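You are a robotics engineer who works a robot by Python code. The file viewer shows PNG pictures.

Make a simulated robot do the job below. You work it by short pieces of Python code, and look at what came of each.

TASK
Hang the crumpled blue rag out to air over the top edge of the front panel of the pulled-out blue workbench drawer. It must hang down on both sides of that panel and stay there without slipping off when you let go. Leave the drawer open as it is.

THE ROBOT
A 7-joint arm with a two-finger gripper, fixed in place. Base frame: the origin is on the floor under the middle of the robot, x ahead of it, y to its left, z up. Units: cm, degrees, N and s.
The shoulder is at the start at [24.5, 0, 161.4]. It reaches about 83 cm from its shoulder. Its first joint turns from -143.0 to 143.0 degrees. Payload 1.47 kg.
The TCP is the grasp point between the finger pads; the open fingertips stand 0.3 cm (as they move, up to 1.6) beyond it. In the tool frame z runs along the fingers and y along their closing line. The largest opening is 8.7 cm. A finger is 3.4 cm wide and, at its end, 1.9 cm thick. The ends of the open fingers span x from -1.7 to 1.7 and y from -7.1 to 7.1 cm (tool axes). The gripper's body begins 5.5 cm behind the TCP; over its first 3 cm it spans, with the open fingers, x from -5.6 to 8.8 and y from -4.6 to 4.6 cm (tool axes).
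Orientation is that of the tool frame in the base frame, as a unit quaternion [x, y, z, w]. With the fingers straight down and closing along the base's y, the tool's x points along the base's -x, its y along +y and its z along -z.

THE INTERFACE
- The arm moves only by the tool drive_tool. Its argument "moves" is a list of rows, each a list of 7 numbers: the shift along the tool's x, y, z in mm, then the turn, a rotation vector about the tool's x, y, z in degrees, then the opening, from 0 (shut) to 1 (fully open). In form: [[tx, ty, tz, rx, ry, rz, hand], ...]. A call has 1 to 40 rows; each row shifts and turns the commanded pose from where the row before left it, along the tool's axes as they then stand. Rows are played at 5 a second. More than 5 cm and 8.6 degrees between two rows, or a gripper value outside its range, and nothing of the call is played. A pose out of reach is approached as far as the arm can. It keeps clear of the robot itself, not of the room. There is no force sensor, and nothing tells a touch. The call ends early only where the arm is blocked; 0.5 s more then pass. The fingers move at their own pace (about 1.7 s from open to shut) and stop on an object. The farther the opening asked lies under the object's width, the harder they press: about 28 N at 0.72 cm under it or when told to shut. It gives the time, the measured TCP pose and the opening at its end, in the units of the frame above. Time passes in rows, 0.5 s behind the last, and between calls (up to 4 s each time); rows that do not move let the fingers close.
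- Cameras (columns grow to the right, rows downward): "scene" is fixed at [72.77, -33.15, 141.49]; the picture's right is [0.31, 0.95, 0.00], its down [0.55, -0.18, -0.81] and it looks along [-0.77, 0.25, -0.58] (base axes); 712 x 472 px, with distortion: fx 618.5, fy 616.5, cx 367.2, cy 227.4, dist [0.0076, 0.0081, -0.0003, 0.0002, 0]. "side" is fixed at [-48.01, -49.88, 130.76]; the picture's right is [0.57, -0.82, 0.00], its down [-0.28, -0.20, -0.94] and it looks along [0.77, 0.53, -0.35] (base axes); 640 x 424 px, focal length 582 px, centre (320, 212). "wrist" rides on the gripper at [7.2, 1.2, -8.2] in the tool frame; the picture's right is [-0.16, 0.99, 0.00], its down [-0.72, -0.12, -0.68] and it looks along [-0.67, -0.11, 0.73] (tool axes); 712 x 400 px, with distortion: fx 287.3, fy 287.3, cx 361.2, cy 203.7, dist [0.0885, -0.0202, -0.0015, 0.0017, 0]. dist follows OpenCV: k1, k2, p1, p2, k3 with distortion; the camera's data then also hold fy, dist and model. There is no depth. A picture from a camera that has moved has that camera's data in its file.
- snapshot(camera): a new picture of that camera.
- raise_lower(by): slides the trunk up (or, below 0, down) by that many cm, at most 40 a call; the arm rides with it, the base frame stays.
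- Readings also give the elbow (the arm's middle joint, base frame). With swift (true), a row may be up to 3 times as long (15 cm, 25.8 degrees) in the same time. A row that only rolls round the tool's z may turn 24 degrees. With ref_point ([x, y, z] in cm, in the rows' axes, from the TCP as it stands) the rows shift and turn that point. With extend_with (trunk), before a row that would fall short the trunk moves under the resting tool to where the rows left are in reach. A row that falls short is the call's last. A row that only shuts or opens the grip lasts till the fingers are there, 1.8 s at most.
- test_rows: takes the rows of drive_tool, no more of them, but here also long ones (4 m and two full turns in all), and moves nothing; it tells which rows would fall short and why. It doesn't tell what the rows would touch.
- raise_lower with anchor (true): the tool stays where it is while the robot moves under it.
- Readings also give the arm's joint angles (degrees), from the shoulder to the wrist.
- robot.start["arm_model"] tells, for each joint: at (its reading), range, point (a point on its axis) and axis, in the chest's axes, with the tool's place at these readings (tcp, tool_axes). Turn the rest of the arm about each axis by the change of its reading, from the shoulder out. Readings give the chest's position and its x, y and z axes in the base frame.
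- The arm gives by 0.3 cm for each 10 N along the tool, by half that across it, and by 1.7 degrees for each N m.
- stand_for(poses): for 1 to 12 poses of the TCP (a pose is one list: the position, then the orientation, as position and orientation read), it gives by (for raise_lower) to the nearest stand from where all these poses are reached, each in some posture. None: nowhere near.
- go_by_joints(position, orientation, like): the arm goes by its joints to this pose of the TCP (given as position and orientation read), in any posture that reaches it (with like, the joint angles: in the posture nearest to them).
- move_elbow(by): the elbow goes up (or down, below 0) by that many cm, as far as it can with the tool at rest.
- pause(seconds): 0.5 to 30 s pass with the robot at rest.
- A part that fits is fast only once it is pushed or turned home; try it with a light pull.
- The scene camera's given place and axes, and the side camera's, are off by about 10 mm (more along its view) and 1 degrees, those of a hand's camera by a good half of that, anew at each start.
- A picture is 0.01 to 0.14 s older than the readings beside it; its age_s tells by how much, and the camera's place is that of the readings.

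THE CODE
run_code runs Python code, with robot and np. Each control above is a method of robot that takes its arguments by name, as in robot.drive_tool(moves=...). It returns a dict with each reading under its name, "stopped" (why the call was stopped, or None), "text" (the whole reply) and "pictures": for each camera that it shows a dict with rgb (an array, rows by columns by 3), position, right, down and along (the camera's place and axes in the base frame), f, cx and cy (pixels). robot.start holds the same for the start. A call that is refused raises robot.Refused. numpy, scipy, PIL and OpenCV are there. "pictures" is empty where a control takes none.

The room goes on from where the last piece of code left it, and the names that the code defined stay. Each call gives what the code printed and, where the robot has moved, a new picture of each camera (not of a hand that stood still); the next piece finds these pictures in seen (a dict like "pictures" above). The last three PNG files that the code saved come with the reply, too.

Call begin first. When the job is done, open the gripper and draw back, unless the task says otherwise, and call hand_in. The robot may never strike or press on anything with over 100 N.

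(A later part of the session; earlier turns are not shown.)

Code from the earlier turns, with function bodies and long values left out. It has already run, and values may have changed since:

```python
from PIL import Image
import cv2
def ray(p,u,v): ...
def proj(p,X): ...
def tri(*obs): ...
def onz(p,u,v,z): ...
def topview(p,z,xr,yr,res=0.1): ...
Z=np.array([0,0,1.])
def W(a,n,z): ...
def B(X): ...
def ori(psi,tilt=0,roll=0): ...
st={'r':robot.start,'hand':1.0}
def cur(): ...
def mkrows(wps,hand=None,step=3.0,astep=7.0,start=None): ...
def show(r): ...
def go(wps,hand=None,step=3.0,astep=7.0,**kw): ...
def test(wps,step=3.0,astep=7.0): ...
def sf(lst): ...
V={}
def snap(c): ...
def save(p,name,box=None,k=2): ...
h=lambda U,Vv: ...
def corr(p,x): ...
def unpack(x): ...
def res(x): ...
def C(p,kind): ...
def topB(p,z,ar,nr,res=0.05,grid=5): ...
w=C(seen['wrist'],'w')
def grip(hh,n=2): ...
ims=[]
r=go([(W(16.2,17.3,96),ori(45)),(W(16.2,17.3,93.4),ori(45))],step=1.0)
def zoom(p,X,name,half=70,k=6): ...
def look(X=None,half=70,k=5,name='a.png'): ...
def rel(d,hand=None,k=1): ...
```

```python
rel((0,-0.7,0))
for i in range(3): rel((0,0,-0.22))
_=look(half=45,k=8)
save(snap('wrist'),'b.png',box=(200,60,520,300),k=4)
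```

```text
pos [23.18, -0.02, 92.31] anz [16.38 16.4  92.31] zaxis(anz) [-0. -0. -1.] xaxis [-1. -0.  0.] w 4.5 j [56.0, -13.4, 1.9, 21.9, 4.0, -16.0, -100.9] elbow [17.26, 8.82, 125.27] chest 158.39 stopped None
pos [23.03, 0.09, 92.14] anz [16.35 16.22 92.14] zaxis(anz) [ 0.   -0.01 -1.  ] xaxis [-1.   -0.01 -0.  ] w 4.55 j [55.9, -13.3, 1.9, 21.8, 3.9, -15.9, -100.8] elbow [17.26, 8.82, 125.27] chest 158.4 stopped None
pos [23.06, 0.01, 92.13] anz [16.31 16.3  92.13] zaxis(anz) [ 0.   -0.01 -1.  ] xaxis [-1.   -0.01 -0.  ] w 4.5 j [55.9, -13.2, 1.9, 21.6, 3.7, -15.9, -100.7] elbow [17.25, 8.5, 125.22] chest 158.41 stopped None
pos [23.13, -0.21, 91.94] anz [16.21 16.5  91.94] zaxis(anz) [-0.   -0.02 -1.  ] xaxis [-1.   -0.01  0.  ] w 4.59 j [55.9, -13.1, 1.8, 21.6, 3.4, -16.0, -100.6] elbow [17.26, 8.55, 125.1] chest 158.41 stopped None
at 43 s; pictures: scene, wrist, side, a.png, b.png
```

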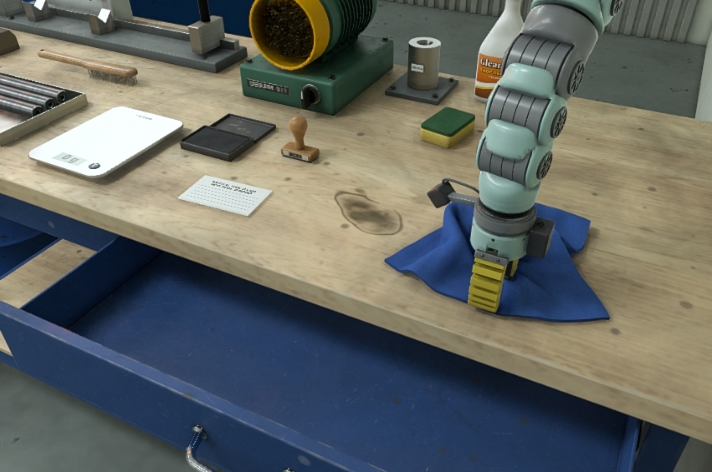

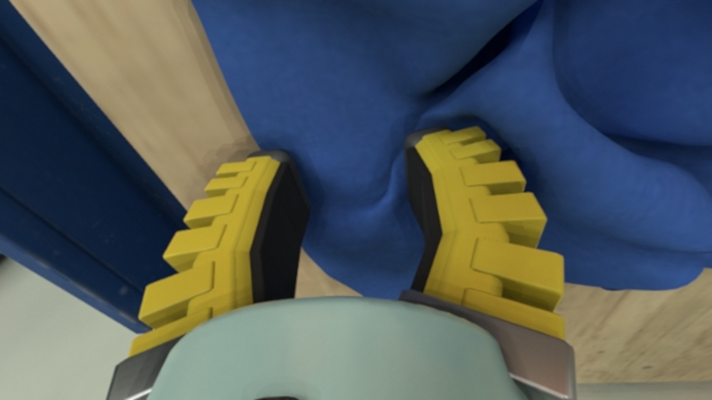

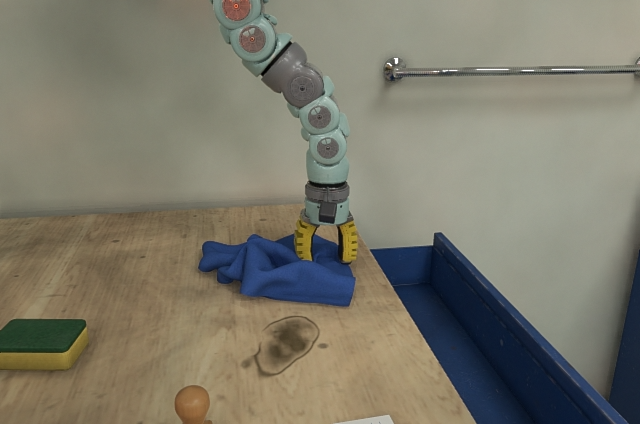

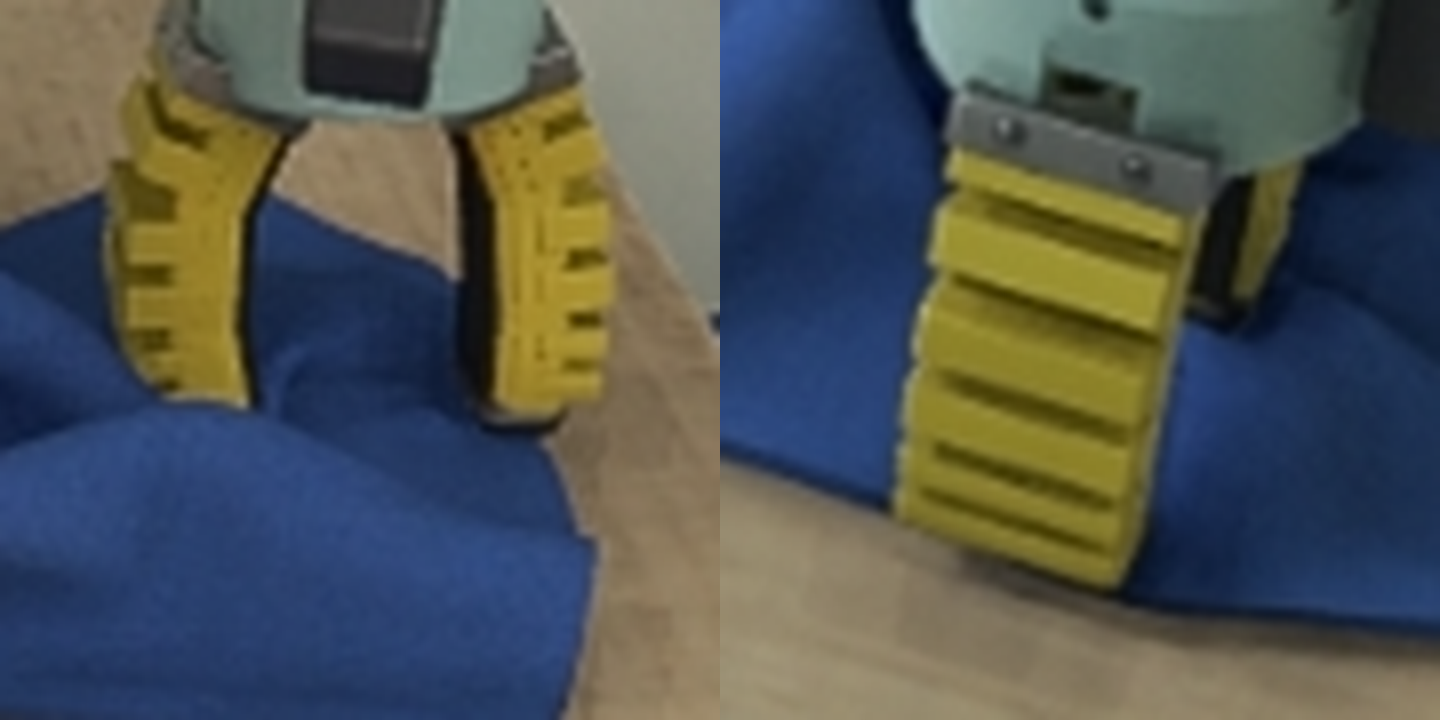

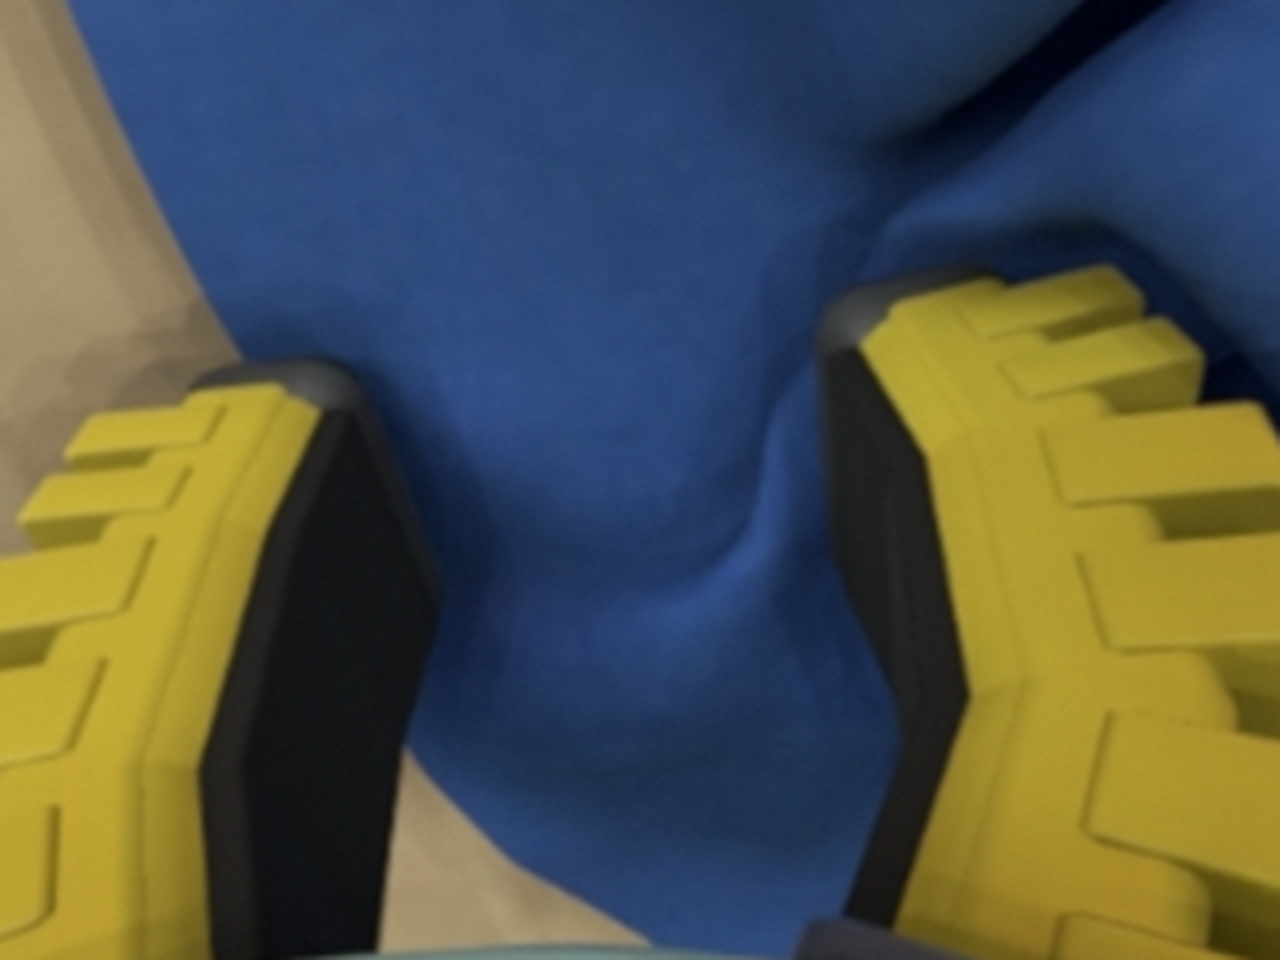

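```python
rel((0,0,-0.1),hand=0.35)
grip(0.25,1)
save(snap('wrist'),'c.png',box=(200,60,520,300),k=3)
grip(0.0,4)
_=look(half=45,k=8)
save(snap('wrist'),'b.png',box=(200,60,520,300),k=3)
```

```text
pos [22.81, 0.2, 91.89] anz [16.27 15.99 91.89] zaxis(anz) [-0.   -0.03 -1.  ] xaxis [-1.   -0.01  0.  ] w 3.2 j [56.0, -13.1, 1.7, 21.6, 2.8, -16.1, -100.4] elbow [17.39, 8.83, 125.41] chest 158.39 stopped None
pos [22.82, 0.17, 91.85] anz [16.26 16.02 91.85] zaxis(anz) [-0.01 -0.02 -1.  ] xaxis [-1.   -0.    0.01] w 2.41 j [55.9, -13.1, 1.7, 21.5, 2.7, -16.0, -100.4] elbow [17.39, 8.89, 125.04] chest 158.4 stopped None
pos [23.05, 0.04, 91.98] anz [16.33 16.27 91.98] zaxis(anz) [-0.   -0.02 -1.  ] xaxis [-1.   -0.01  0.  ] w 0.0 j [55.5, -13.2, 1.9, 21.6, 3.7, -15.9, -100.4] elbow [17.25, 8.6, 125.36] chest 158.4 stopped None
at 47 s; pictures: scene, wrist, side, c.png, a.png, b.png
```

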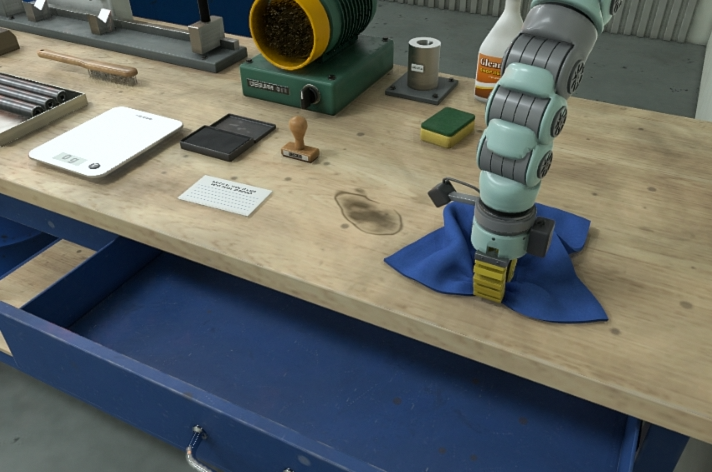

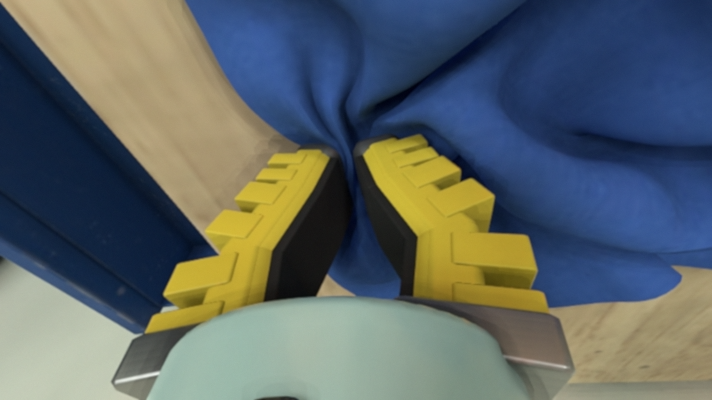

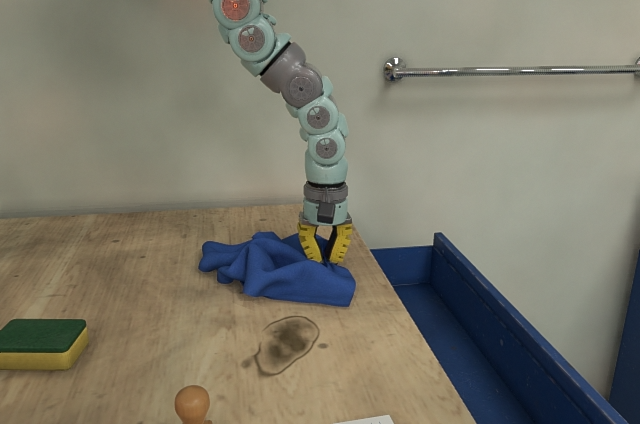

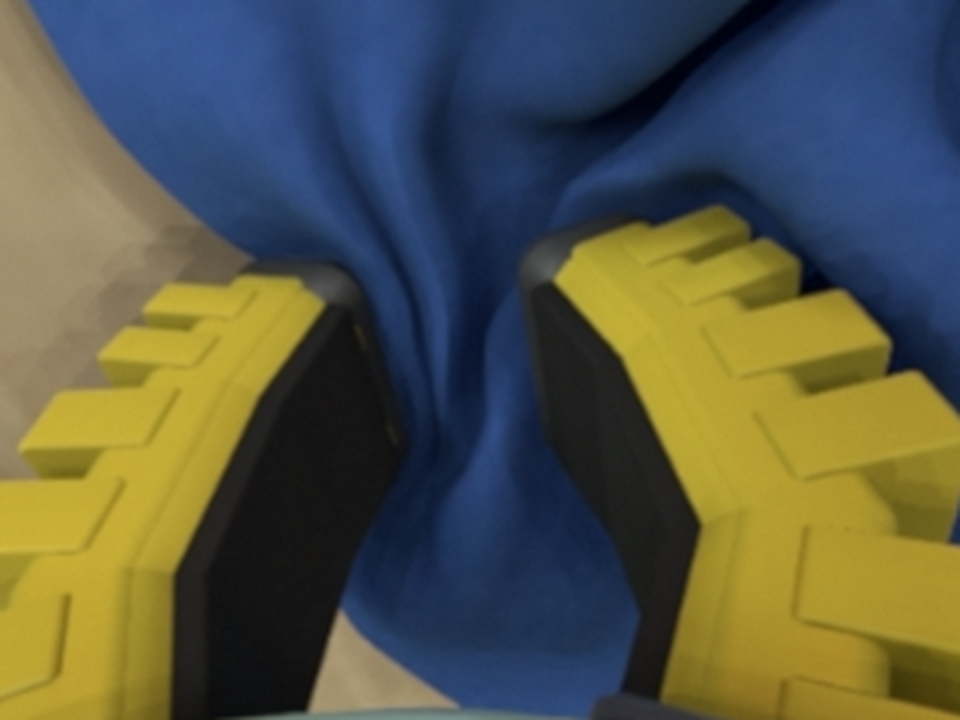

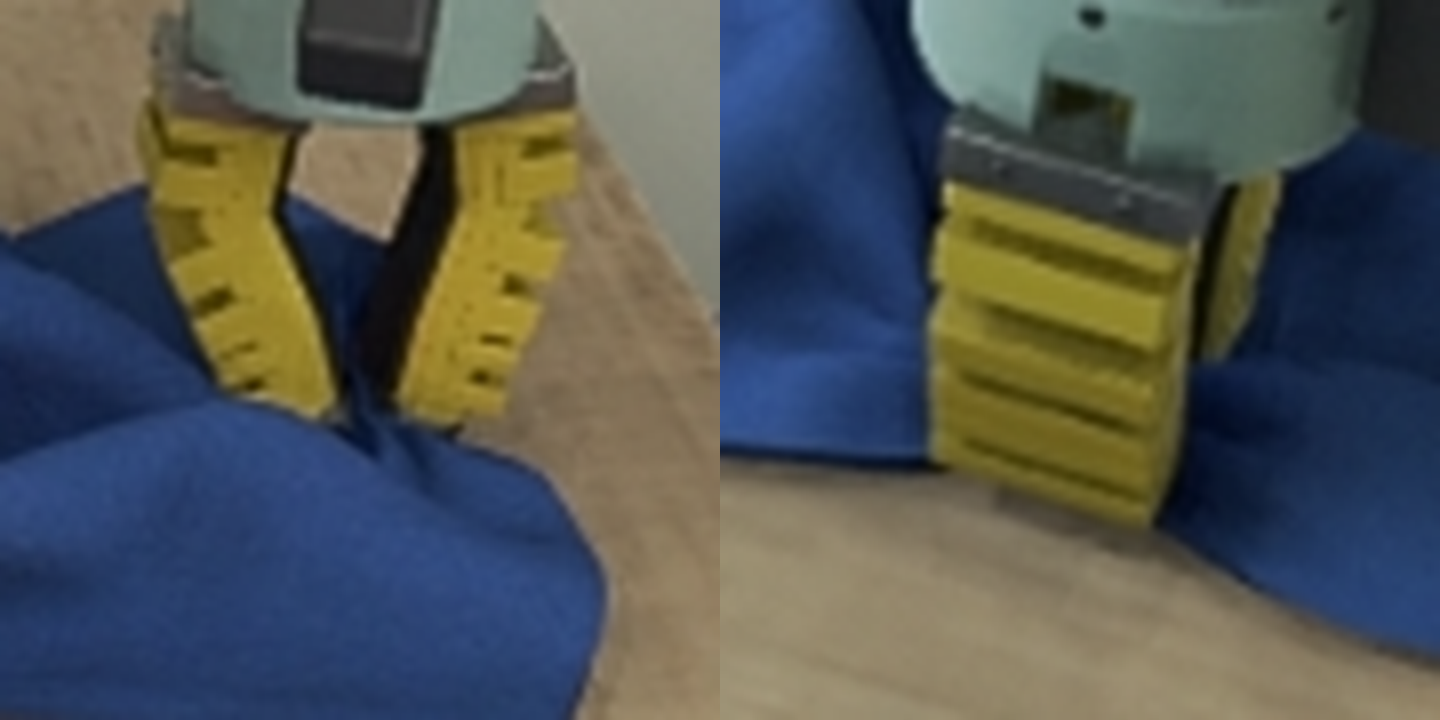

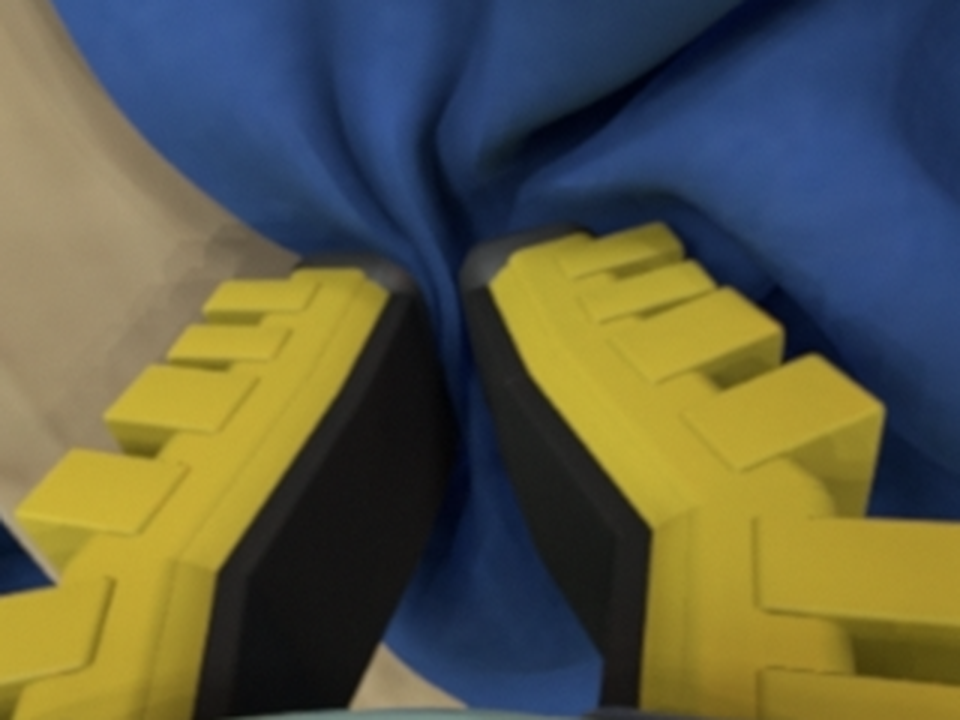

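```python
rel((0,0,2),k=4)
rel((0,0,5),k=5)
_=look(half=100,k=4)
```

```text
pos [23.06, -0.01, 93.32] anz [16.3  16.31 93.32] zaxis(anz) [ 0.01 -0.   -1.  ] xaxis [-1.   -0.01 -0.01] w 0.0 j [55.3, -14.3, 2.5, 23.4, 4.9, -16.9, -99.7] elbow [16.5, 8.96, 125.92] chest 158.39 stopped None
pos [23.07, 0.12, 98.29] anz [16.4  16.23 98.29] zaxis(anz) [ 0. -0. -1.] xaxis [-1.   -0.01 -0.  ] w 0.0 j [58.7, -17.6, 5.0, 29.0, 7.0, -21.1, -98.6] elbow [15.2, 10.67, 128.66] chest 158.4 stopped None
at 50 s; pictures: scene, wrist, side, a.png
```

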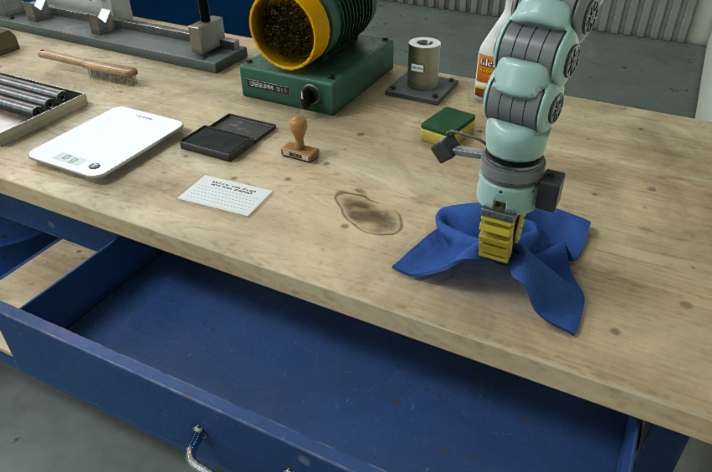

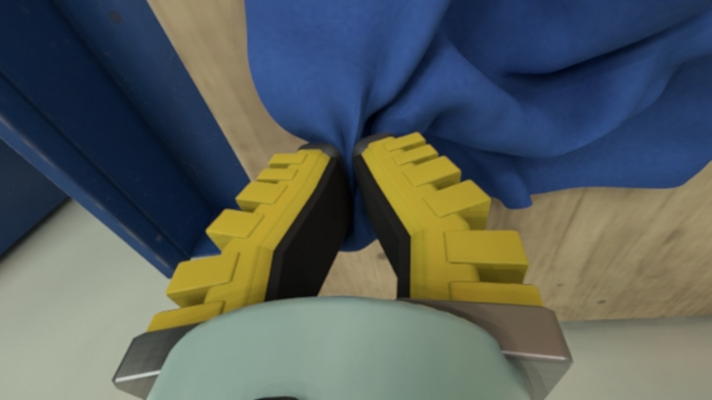

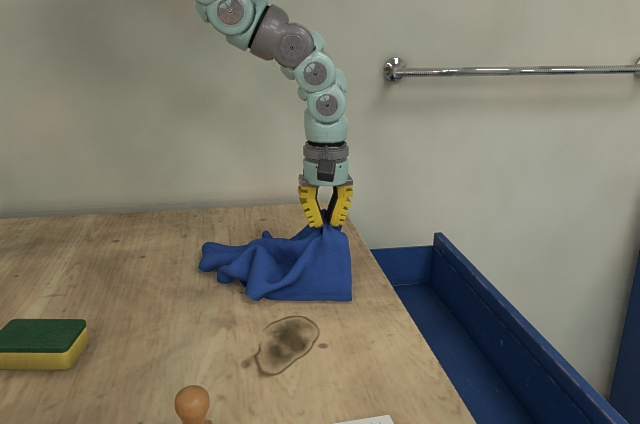

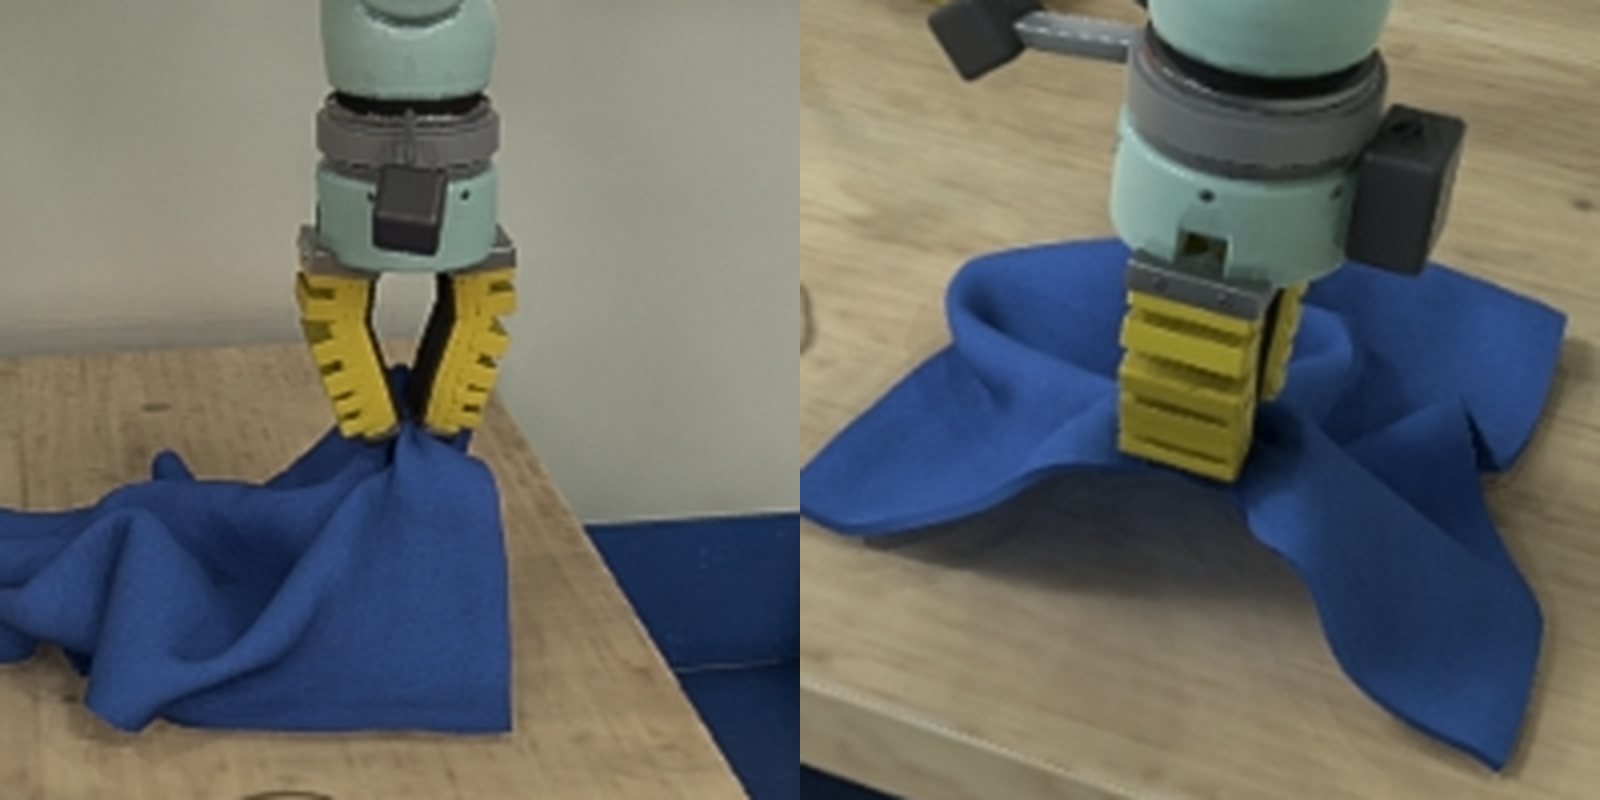

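```python
r=robot.raise_lower(by=13); st['r']=r; show(r)
_=look(cur()[0]-10*Z,half=130,k=3,name='b.png')
r=robot.raise_lower(by=13); st['r']=r; show(r)
r=robot.pause(seconds=1.0); st['r']=r
_=look(cur()[0]-17*Z,half=130,k=3)
```

```text
pos [22.97, 0.19, 111.26] anz [ 16.38  16.11 111.26] zaxis(anz) [ 0. -0. -1.] xaxis [-1.   -0.01 -0.  ] w 0.0 j [59.2, -17.6, 5.1, 29.0, 7.1, -21.1, -99.0] elbow [15.57, 10.6, 141.69] chest 171.23 stopped None
pos [23.12, 0.08, 124.25] anz [ 16.4   16.29 124.25] zaxis(anz) [ 0. -0. -1.] xaxis [-1.   -0.01 -0.  ] w 0.0 j [59.2, -17.7, 5.2, 29.2, 7.2, -21.3, -98.7] elbow [15.29, 10.74, 154.56] chest 184.05 stopped None
at 56 s; pictures: scene, wrist, side, b.png, a.png
```

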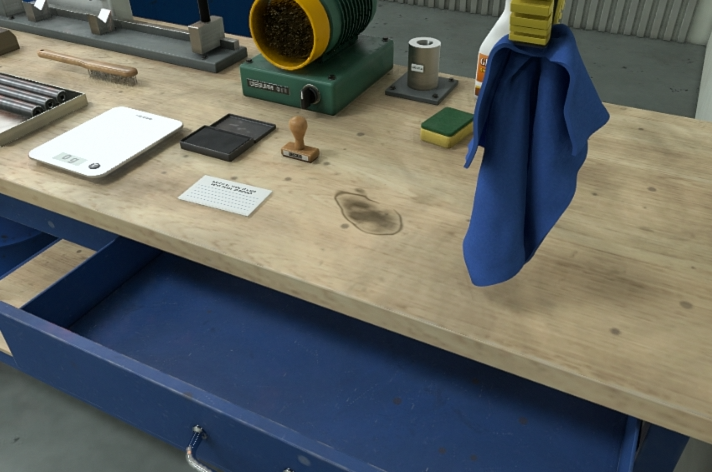

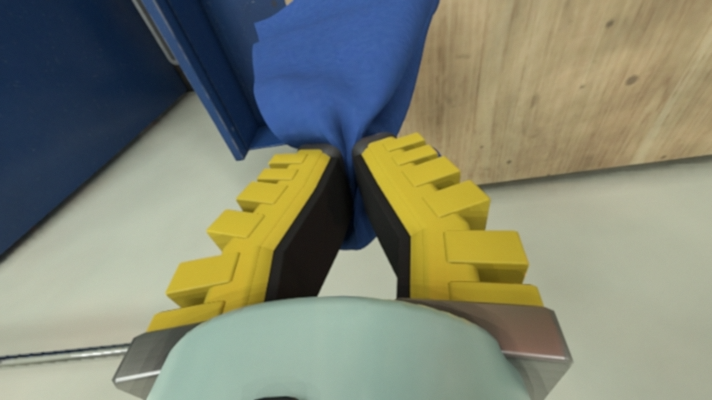

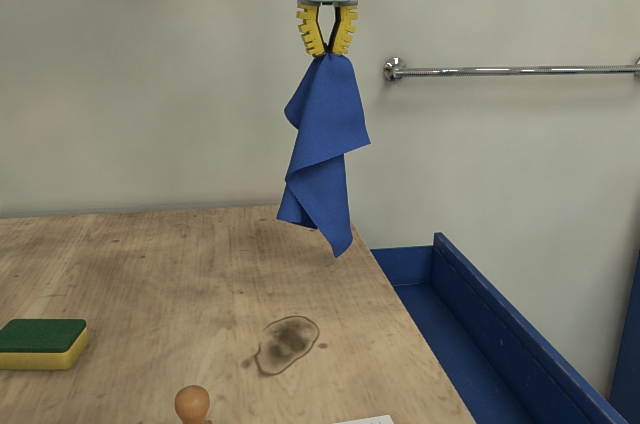

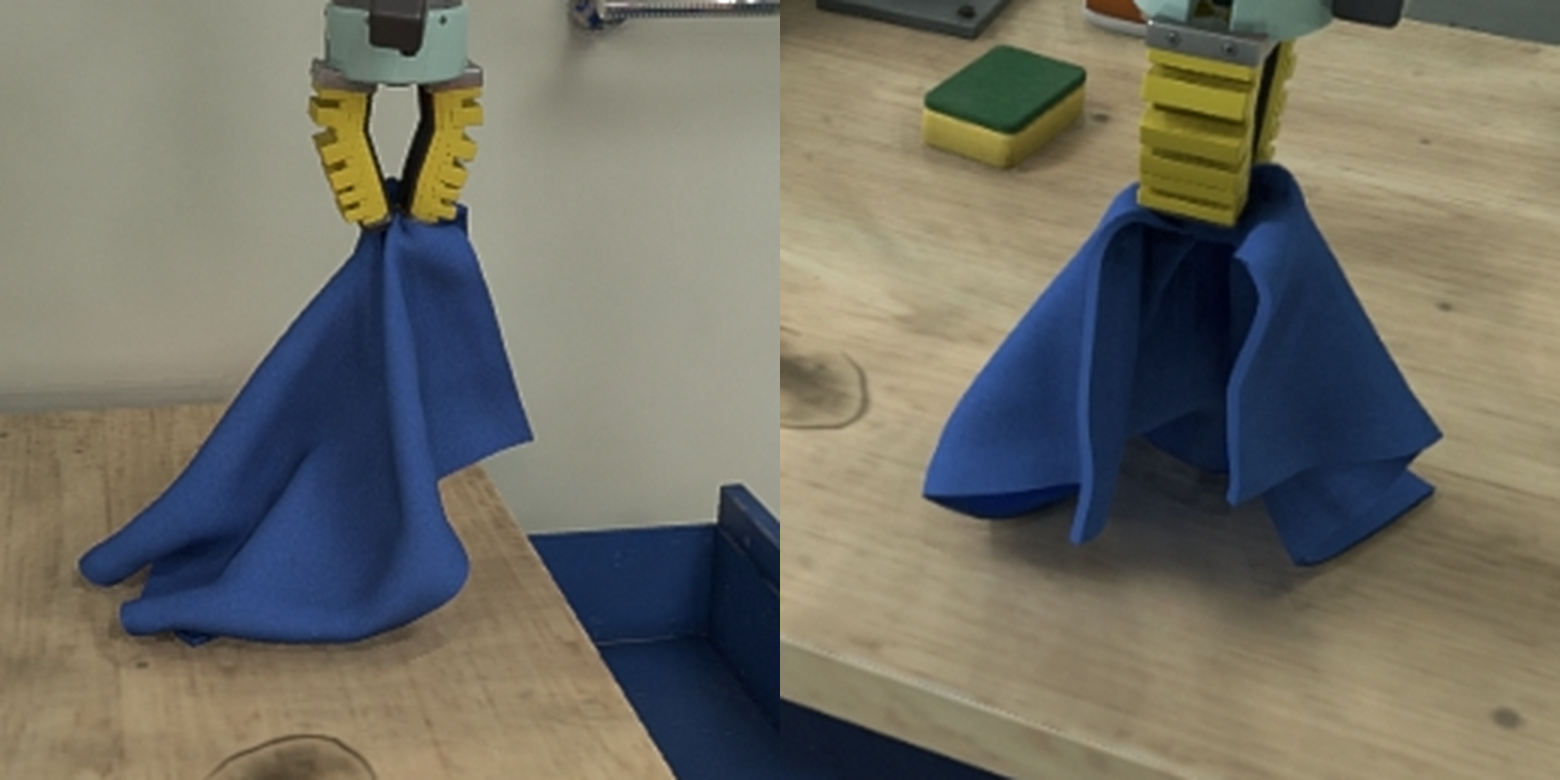

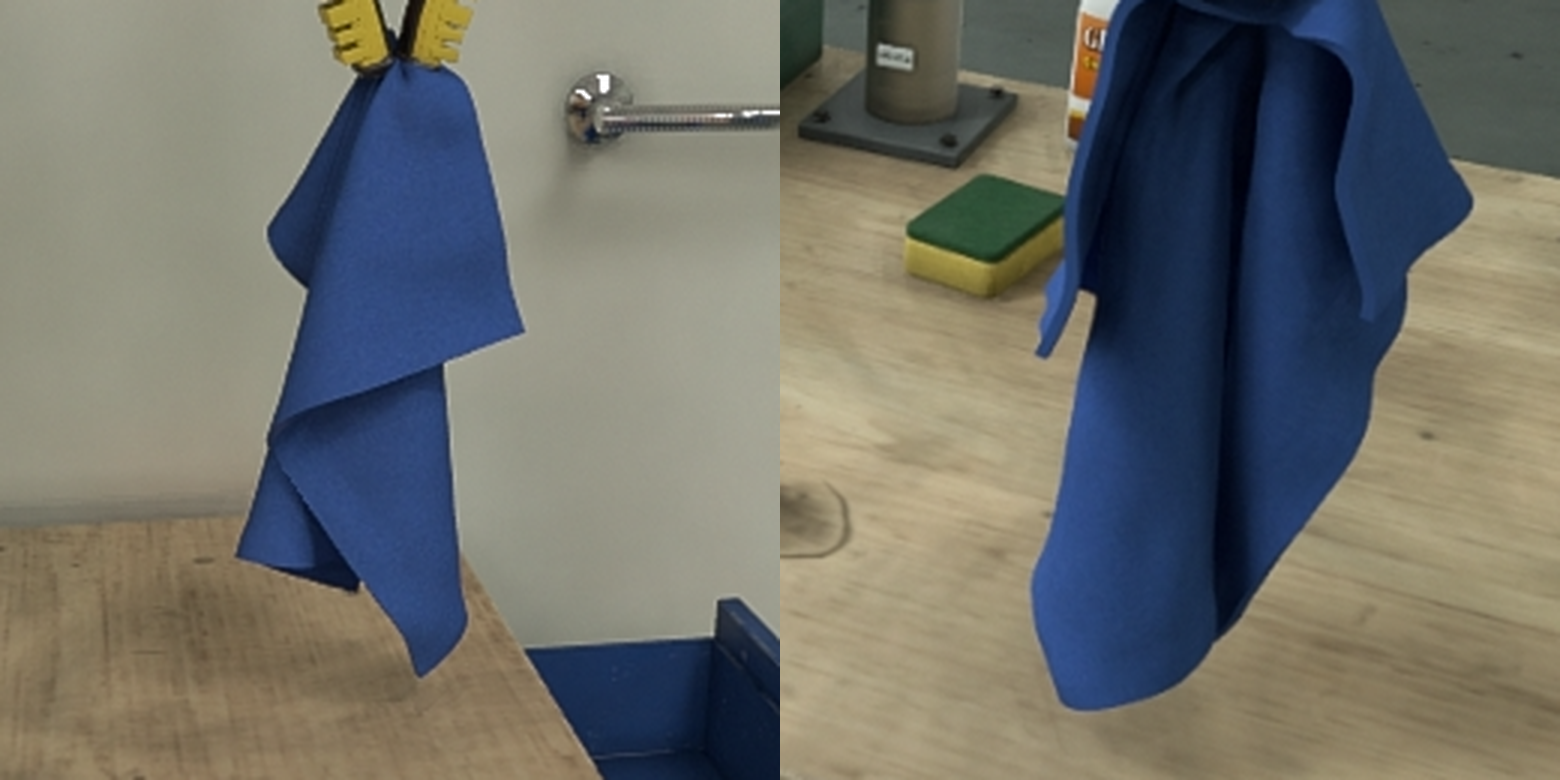

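```python
s1,s2=C(seen['side'],'sd'),C(seen['scene'],'sc')
print('low tip',B(tri((s1,336,258),(s2,481,287))[0]),'wing L',B(tri((s1,370,143),(s2,466,168))[0]))
r=go([(W(18.5,36.5,124.3),ori(45))],step=1.2)
r=robot.pause(seconds=1.0); st['r']=r
print([sf([(18.5,n,z,ori(45))]) for n,z in [(36.5,108),(44,104),(53,101),(59,93),(59,83),(56,80)]])
print(sf([(18.5,n,z,ori(45)) for n,z in [(44,104),(53,101),(59,93)]]),sf([(18.5,n,z,ori(45)) for n,z in [(59,93),(59,83),(56,80)]]))
```

```text
low tip [15.2  17.76 91.93] wing L [ 13.05  22.44 111.05]
pos [38.69, -12.81, 124.31] anz [ 18.3   36.42 124.31] zaxis(anz) [-0.01 -0.   -1.  ] xaxis [-1.    0.    0.01] w 0.0 j [50.0, -4.2, -5.7, 23.7, -11.6, -27.4, -96.2] elbow [29.33, -0.4, 150.81] chest 184.31 stopped None
['by: -20.0', 'by: -30.0', 'by: -40.0', 'by: -50.0', 'by: -60.0', 'by: -60.0']
by: -40.0 by: -50.0
at 66 s; pictures: scene, wrist, side
```

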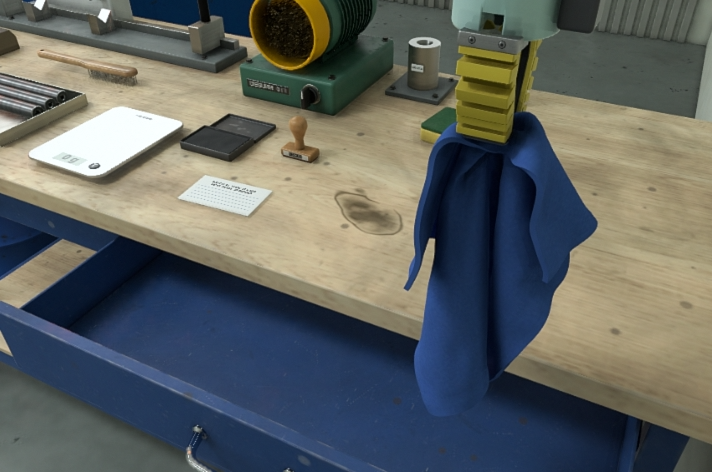

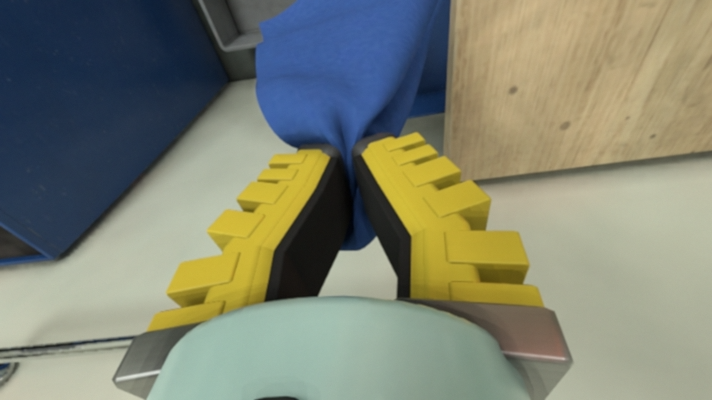

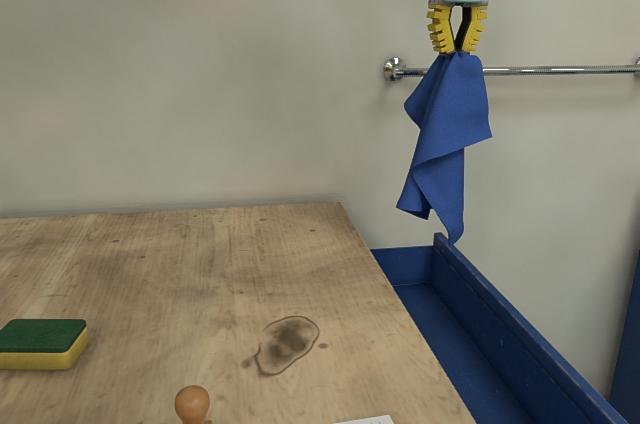

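```python
r=robot.raise_lower(by=-16); st['r']=r; show(r)
r=robot.raise_lower(by=-14,anchor=True); st['r']=r; show(r)
_=look(cur()[0]-17*Z,half=130,k=3)
```

```text
pos [38.73, -12.69, 108.26] anz [ 18.41  36.36 108.26] zaxis(anz) [-0.01 -0.   -1.  ] xaxis [-1.    0.    0.01] w 0.0 j [50.4, -4.2, -5.8, 23.5, -11.7, -27.2, -96.4] elbow [29.16, -0.57, 134.81] chest 168.58 stopped None
pos [38.78, -12.74, 108.28] anz [ 18.41  36.43 108.28] zaxis(anz) [-0.01 -0.   -1.  ] xaxis [-1.    0.    0.01] w 0.0 j [35.1, -5.4, -17.5, 35.9, -39.0, -39.3, -112.0] elbow [32.74, 1.98, 126.61] chest 154.55 stopped None
at 74 s; pictures: scene, wrist, side, a.png
```

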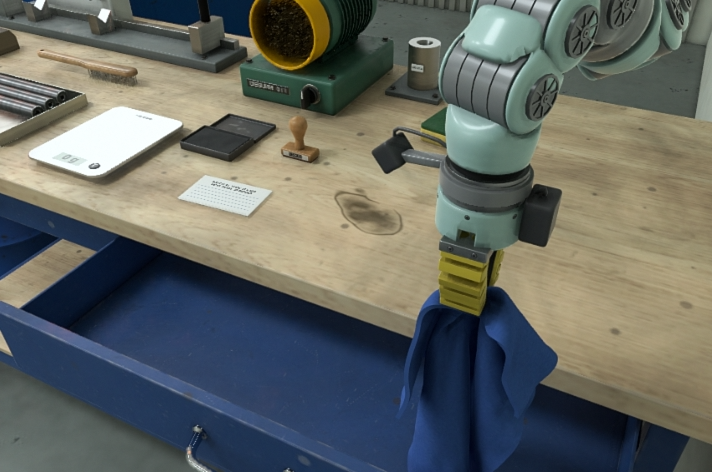

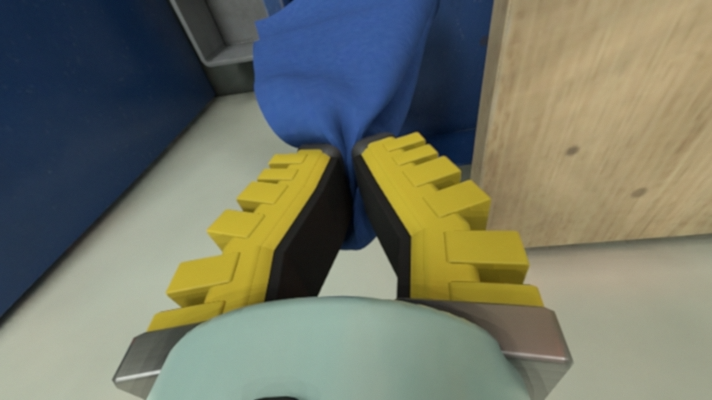

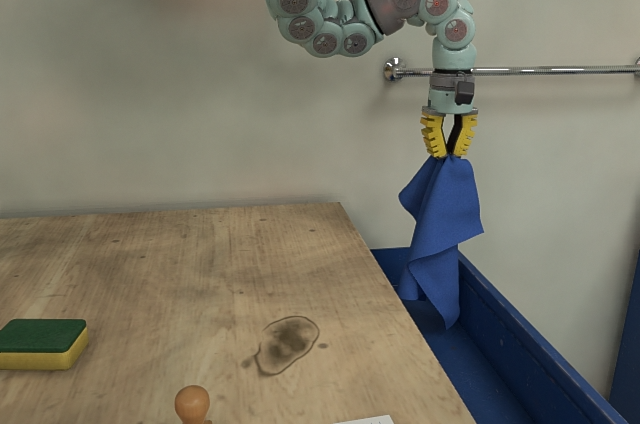

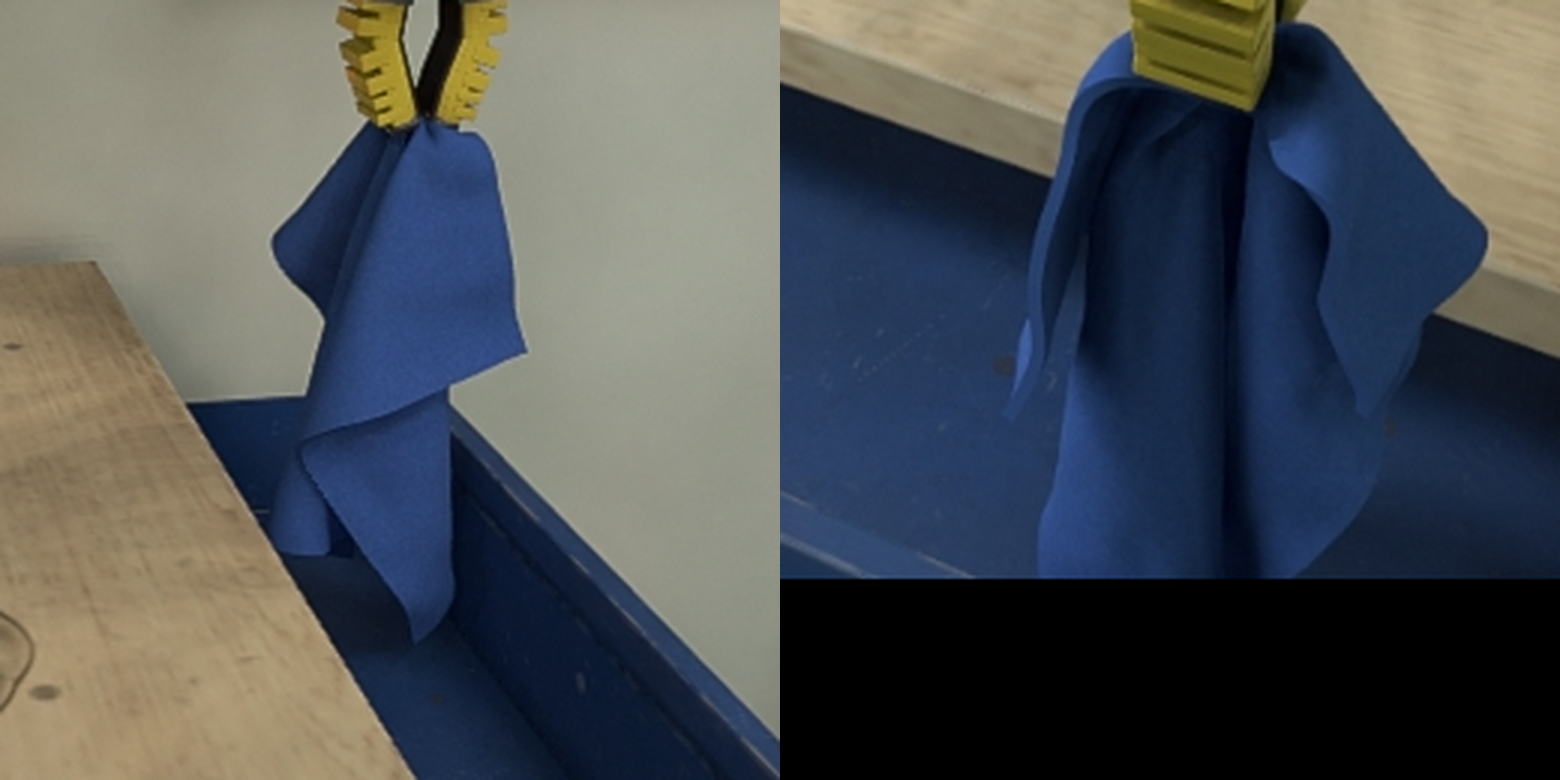

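```python
wps=[(W(18.5,42.5,107.3),ori(45)),(W(18.5,46,105),ori(45)),(W(18.5,50,103.2),ori(45))]
test(wps,step=1.0)
r=go(wps,step=1.0)
_=look(W(18.5,44,90),half=110,k=4)
```

```text
17
every row is in reach
pos [48.42, -22.37, 103.32] anz [ 18.42  50.06 103.32] zaxis(anz) [-0.  0. -1.] xaxis [-1.  0.  0.] w 0.0 j [71.8, 3.7, -23.3, 19.1, -45.4, -30.5, -107.2] elbow [40.73, -8.26, 127.44] chest 154.43 stopped None
at 78 s; pictures: scene, wrist, side, a.png
```

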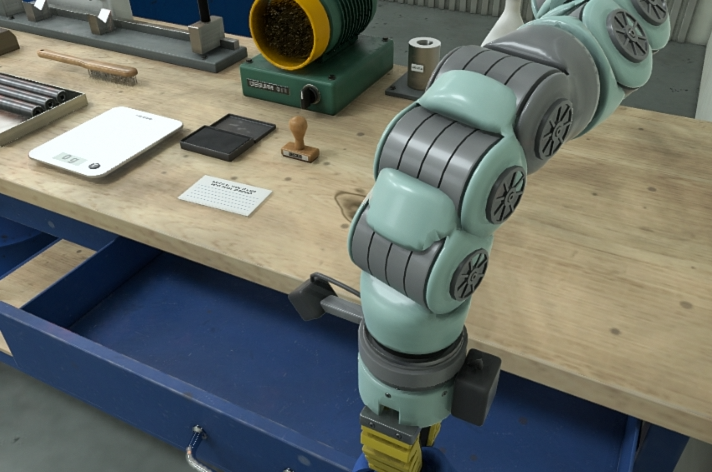

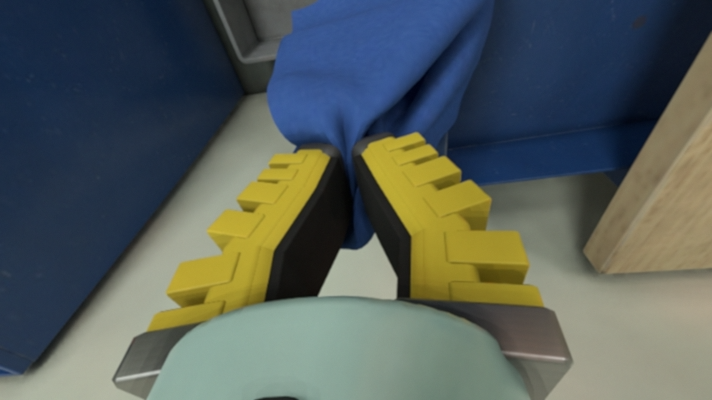

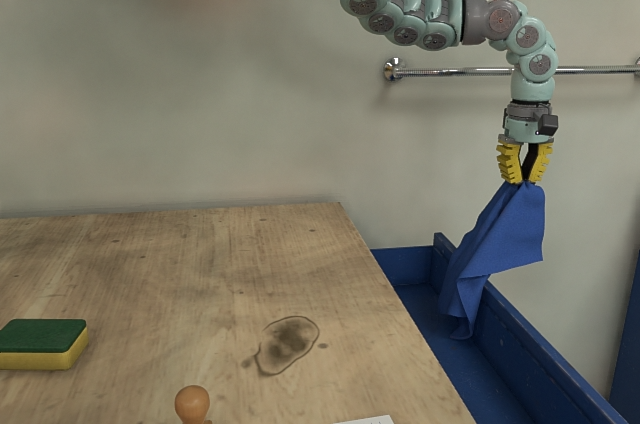

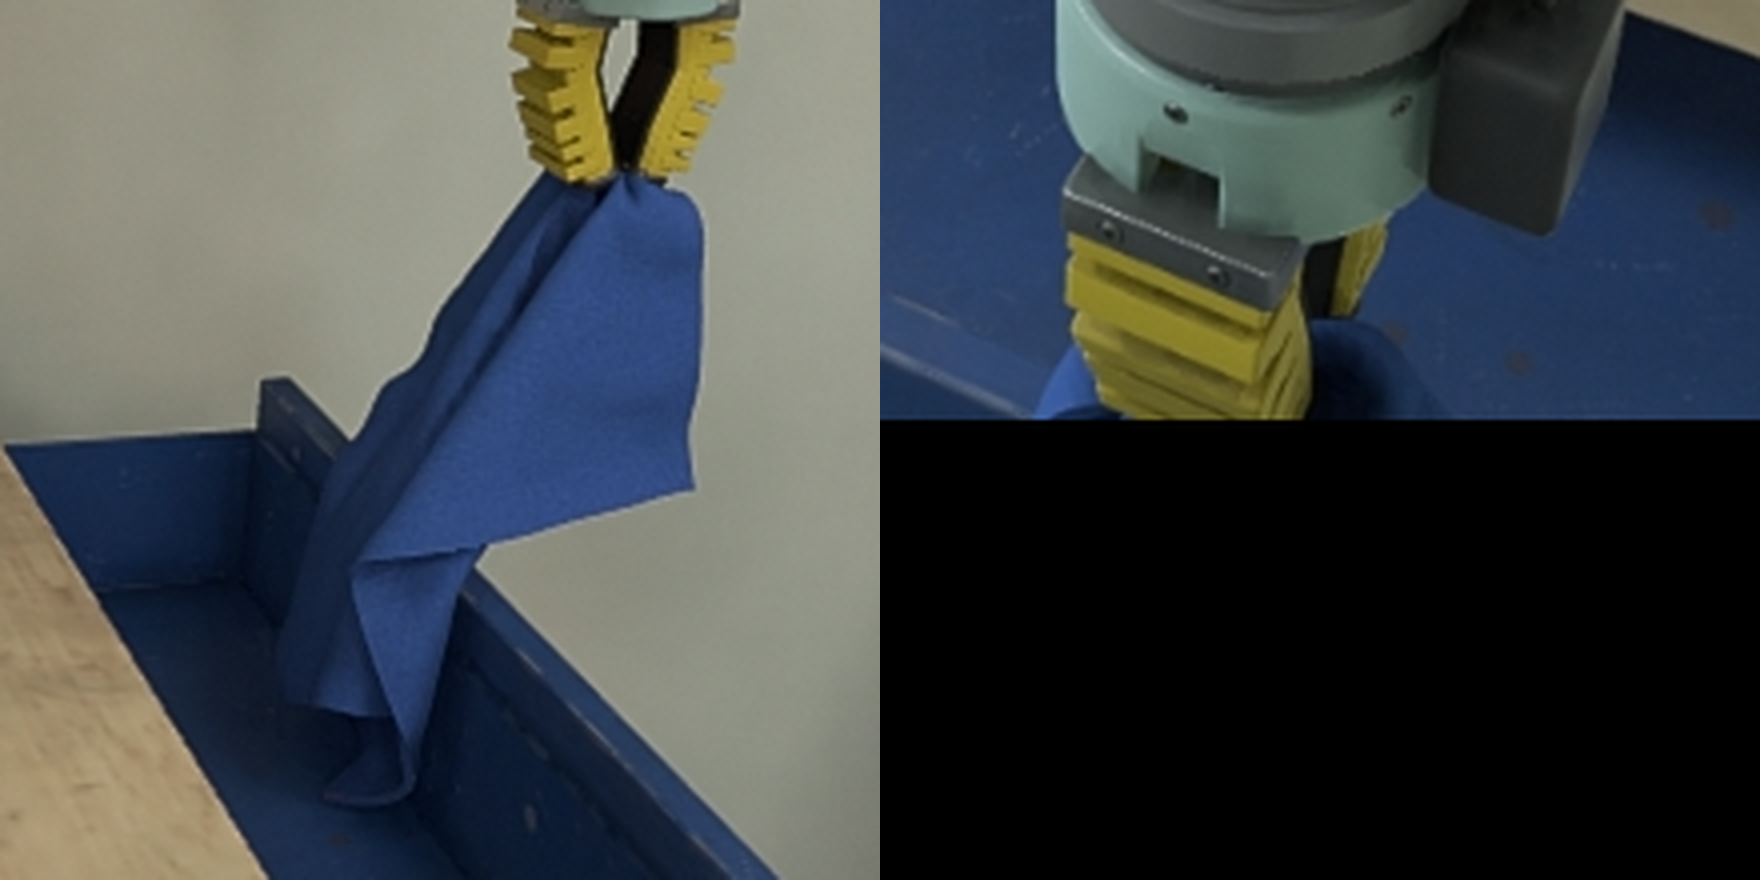

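```python
r=robot.raise_lower(by=-10,anchor=True); st['r']=r; show(r)
wps=[(W(18.5,55,99.8),ori(45)),(W(18.5,59,95),ori(45))]
test(wps,step=1.0)
r=go(wps,step=1.0,extend_with='trunk')
_=look(W(18.5,47,88),half=110,k=4)
```

```text
pos [48.39, -22.34, 103.37] anz [ 18.42  50.01 103.37] zaxis(anz) [-0.  0. -1.] xaxis [-1.  0.  0.] w 0.0 j [57.7, 5.4, -26.6, 26.5, -58.1, -38.4, -116.9] elbow [43.09, -6.92, 122.41] chest 144.24 stopped None
14
every row is in reach
pos [54.59, -28.54, 95.01] anz [18.42 58.78 95.01] zaxis(anz) [-0. -0. -1.] xaxis [-1. -0.  0.] w 0.0 j [79.6, 17.3, -21.5, 3.1, -26.0, -24.8, -80.7] elbow [42.9, -19.76, 123.16] chest 144.26 stopped None
at 84 s; pictures: scene, wrist, side, a.png
```

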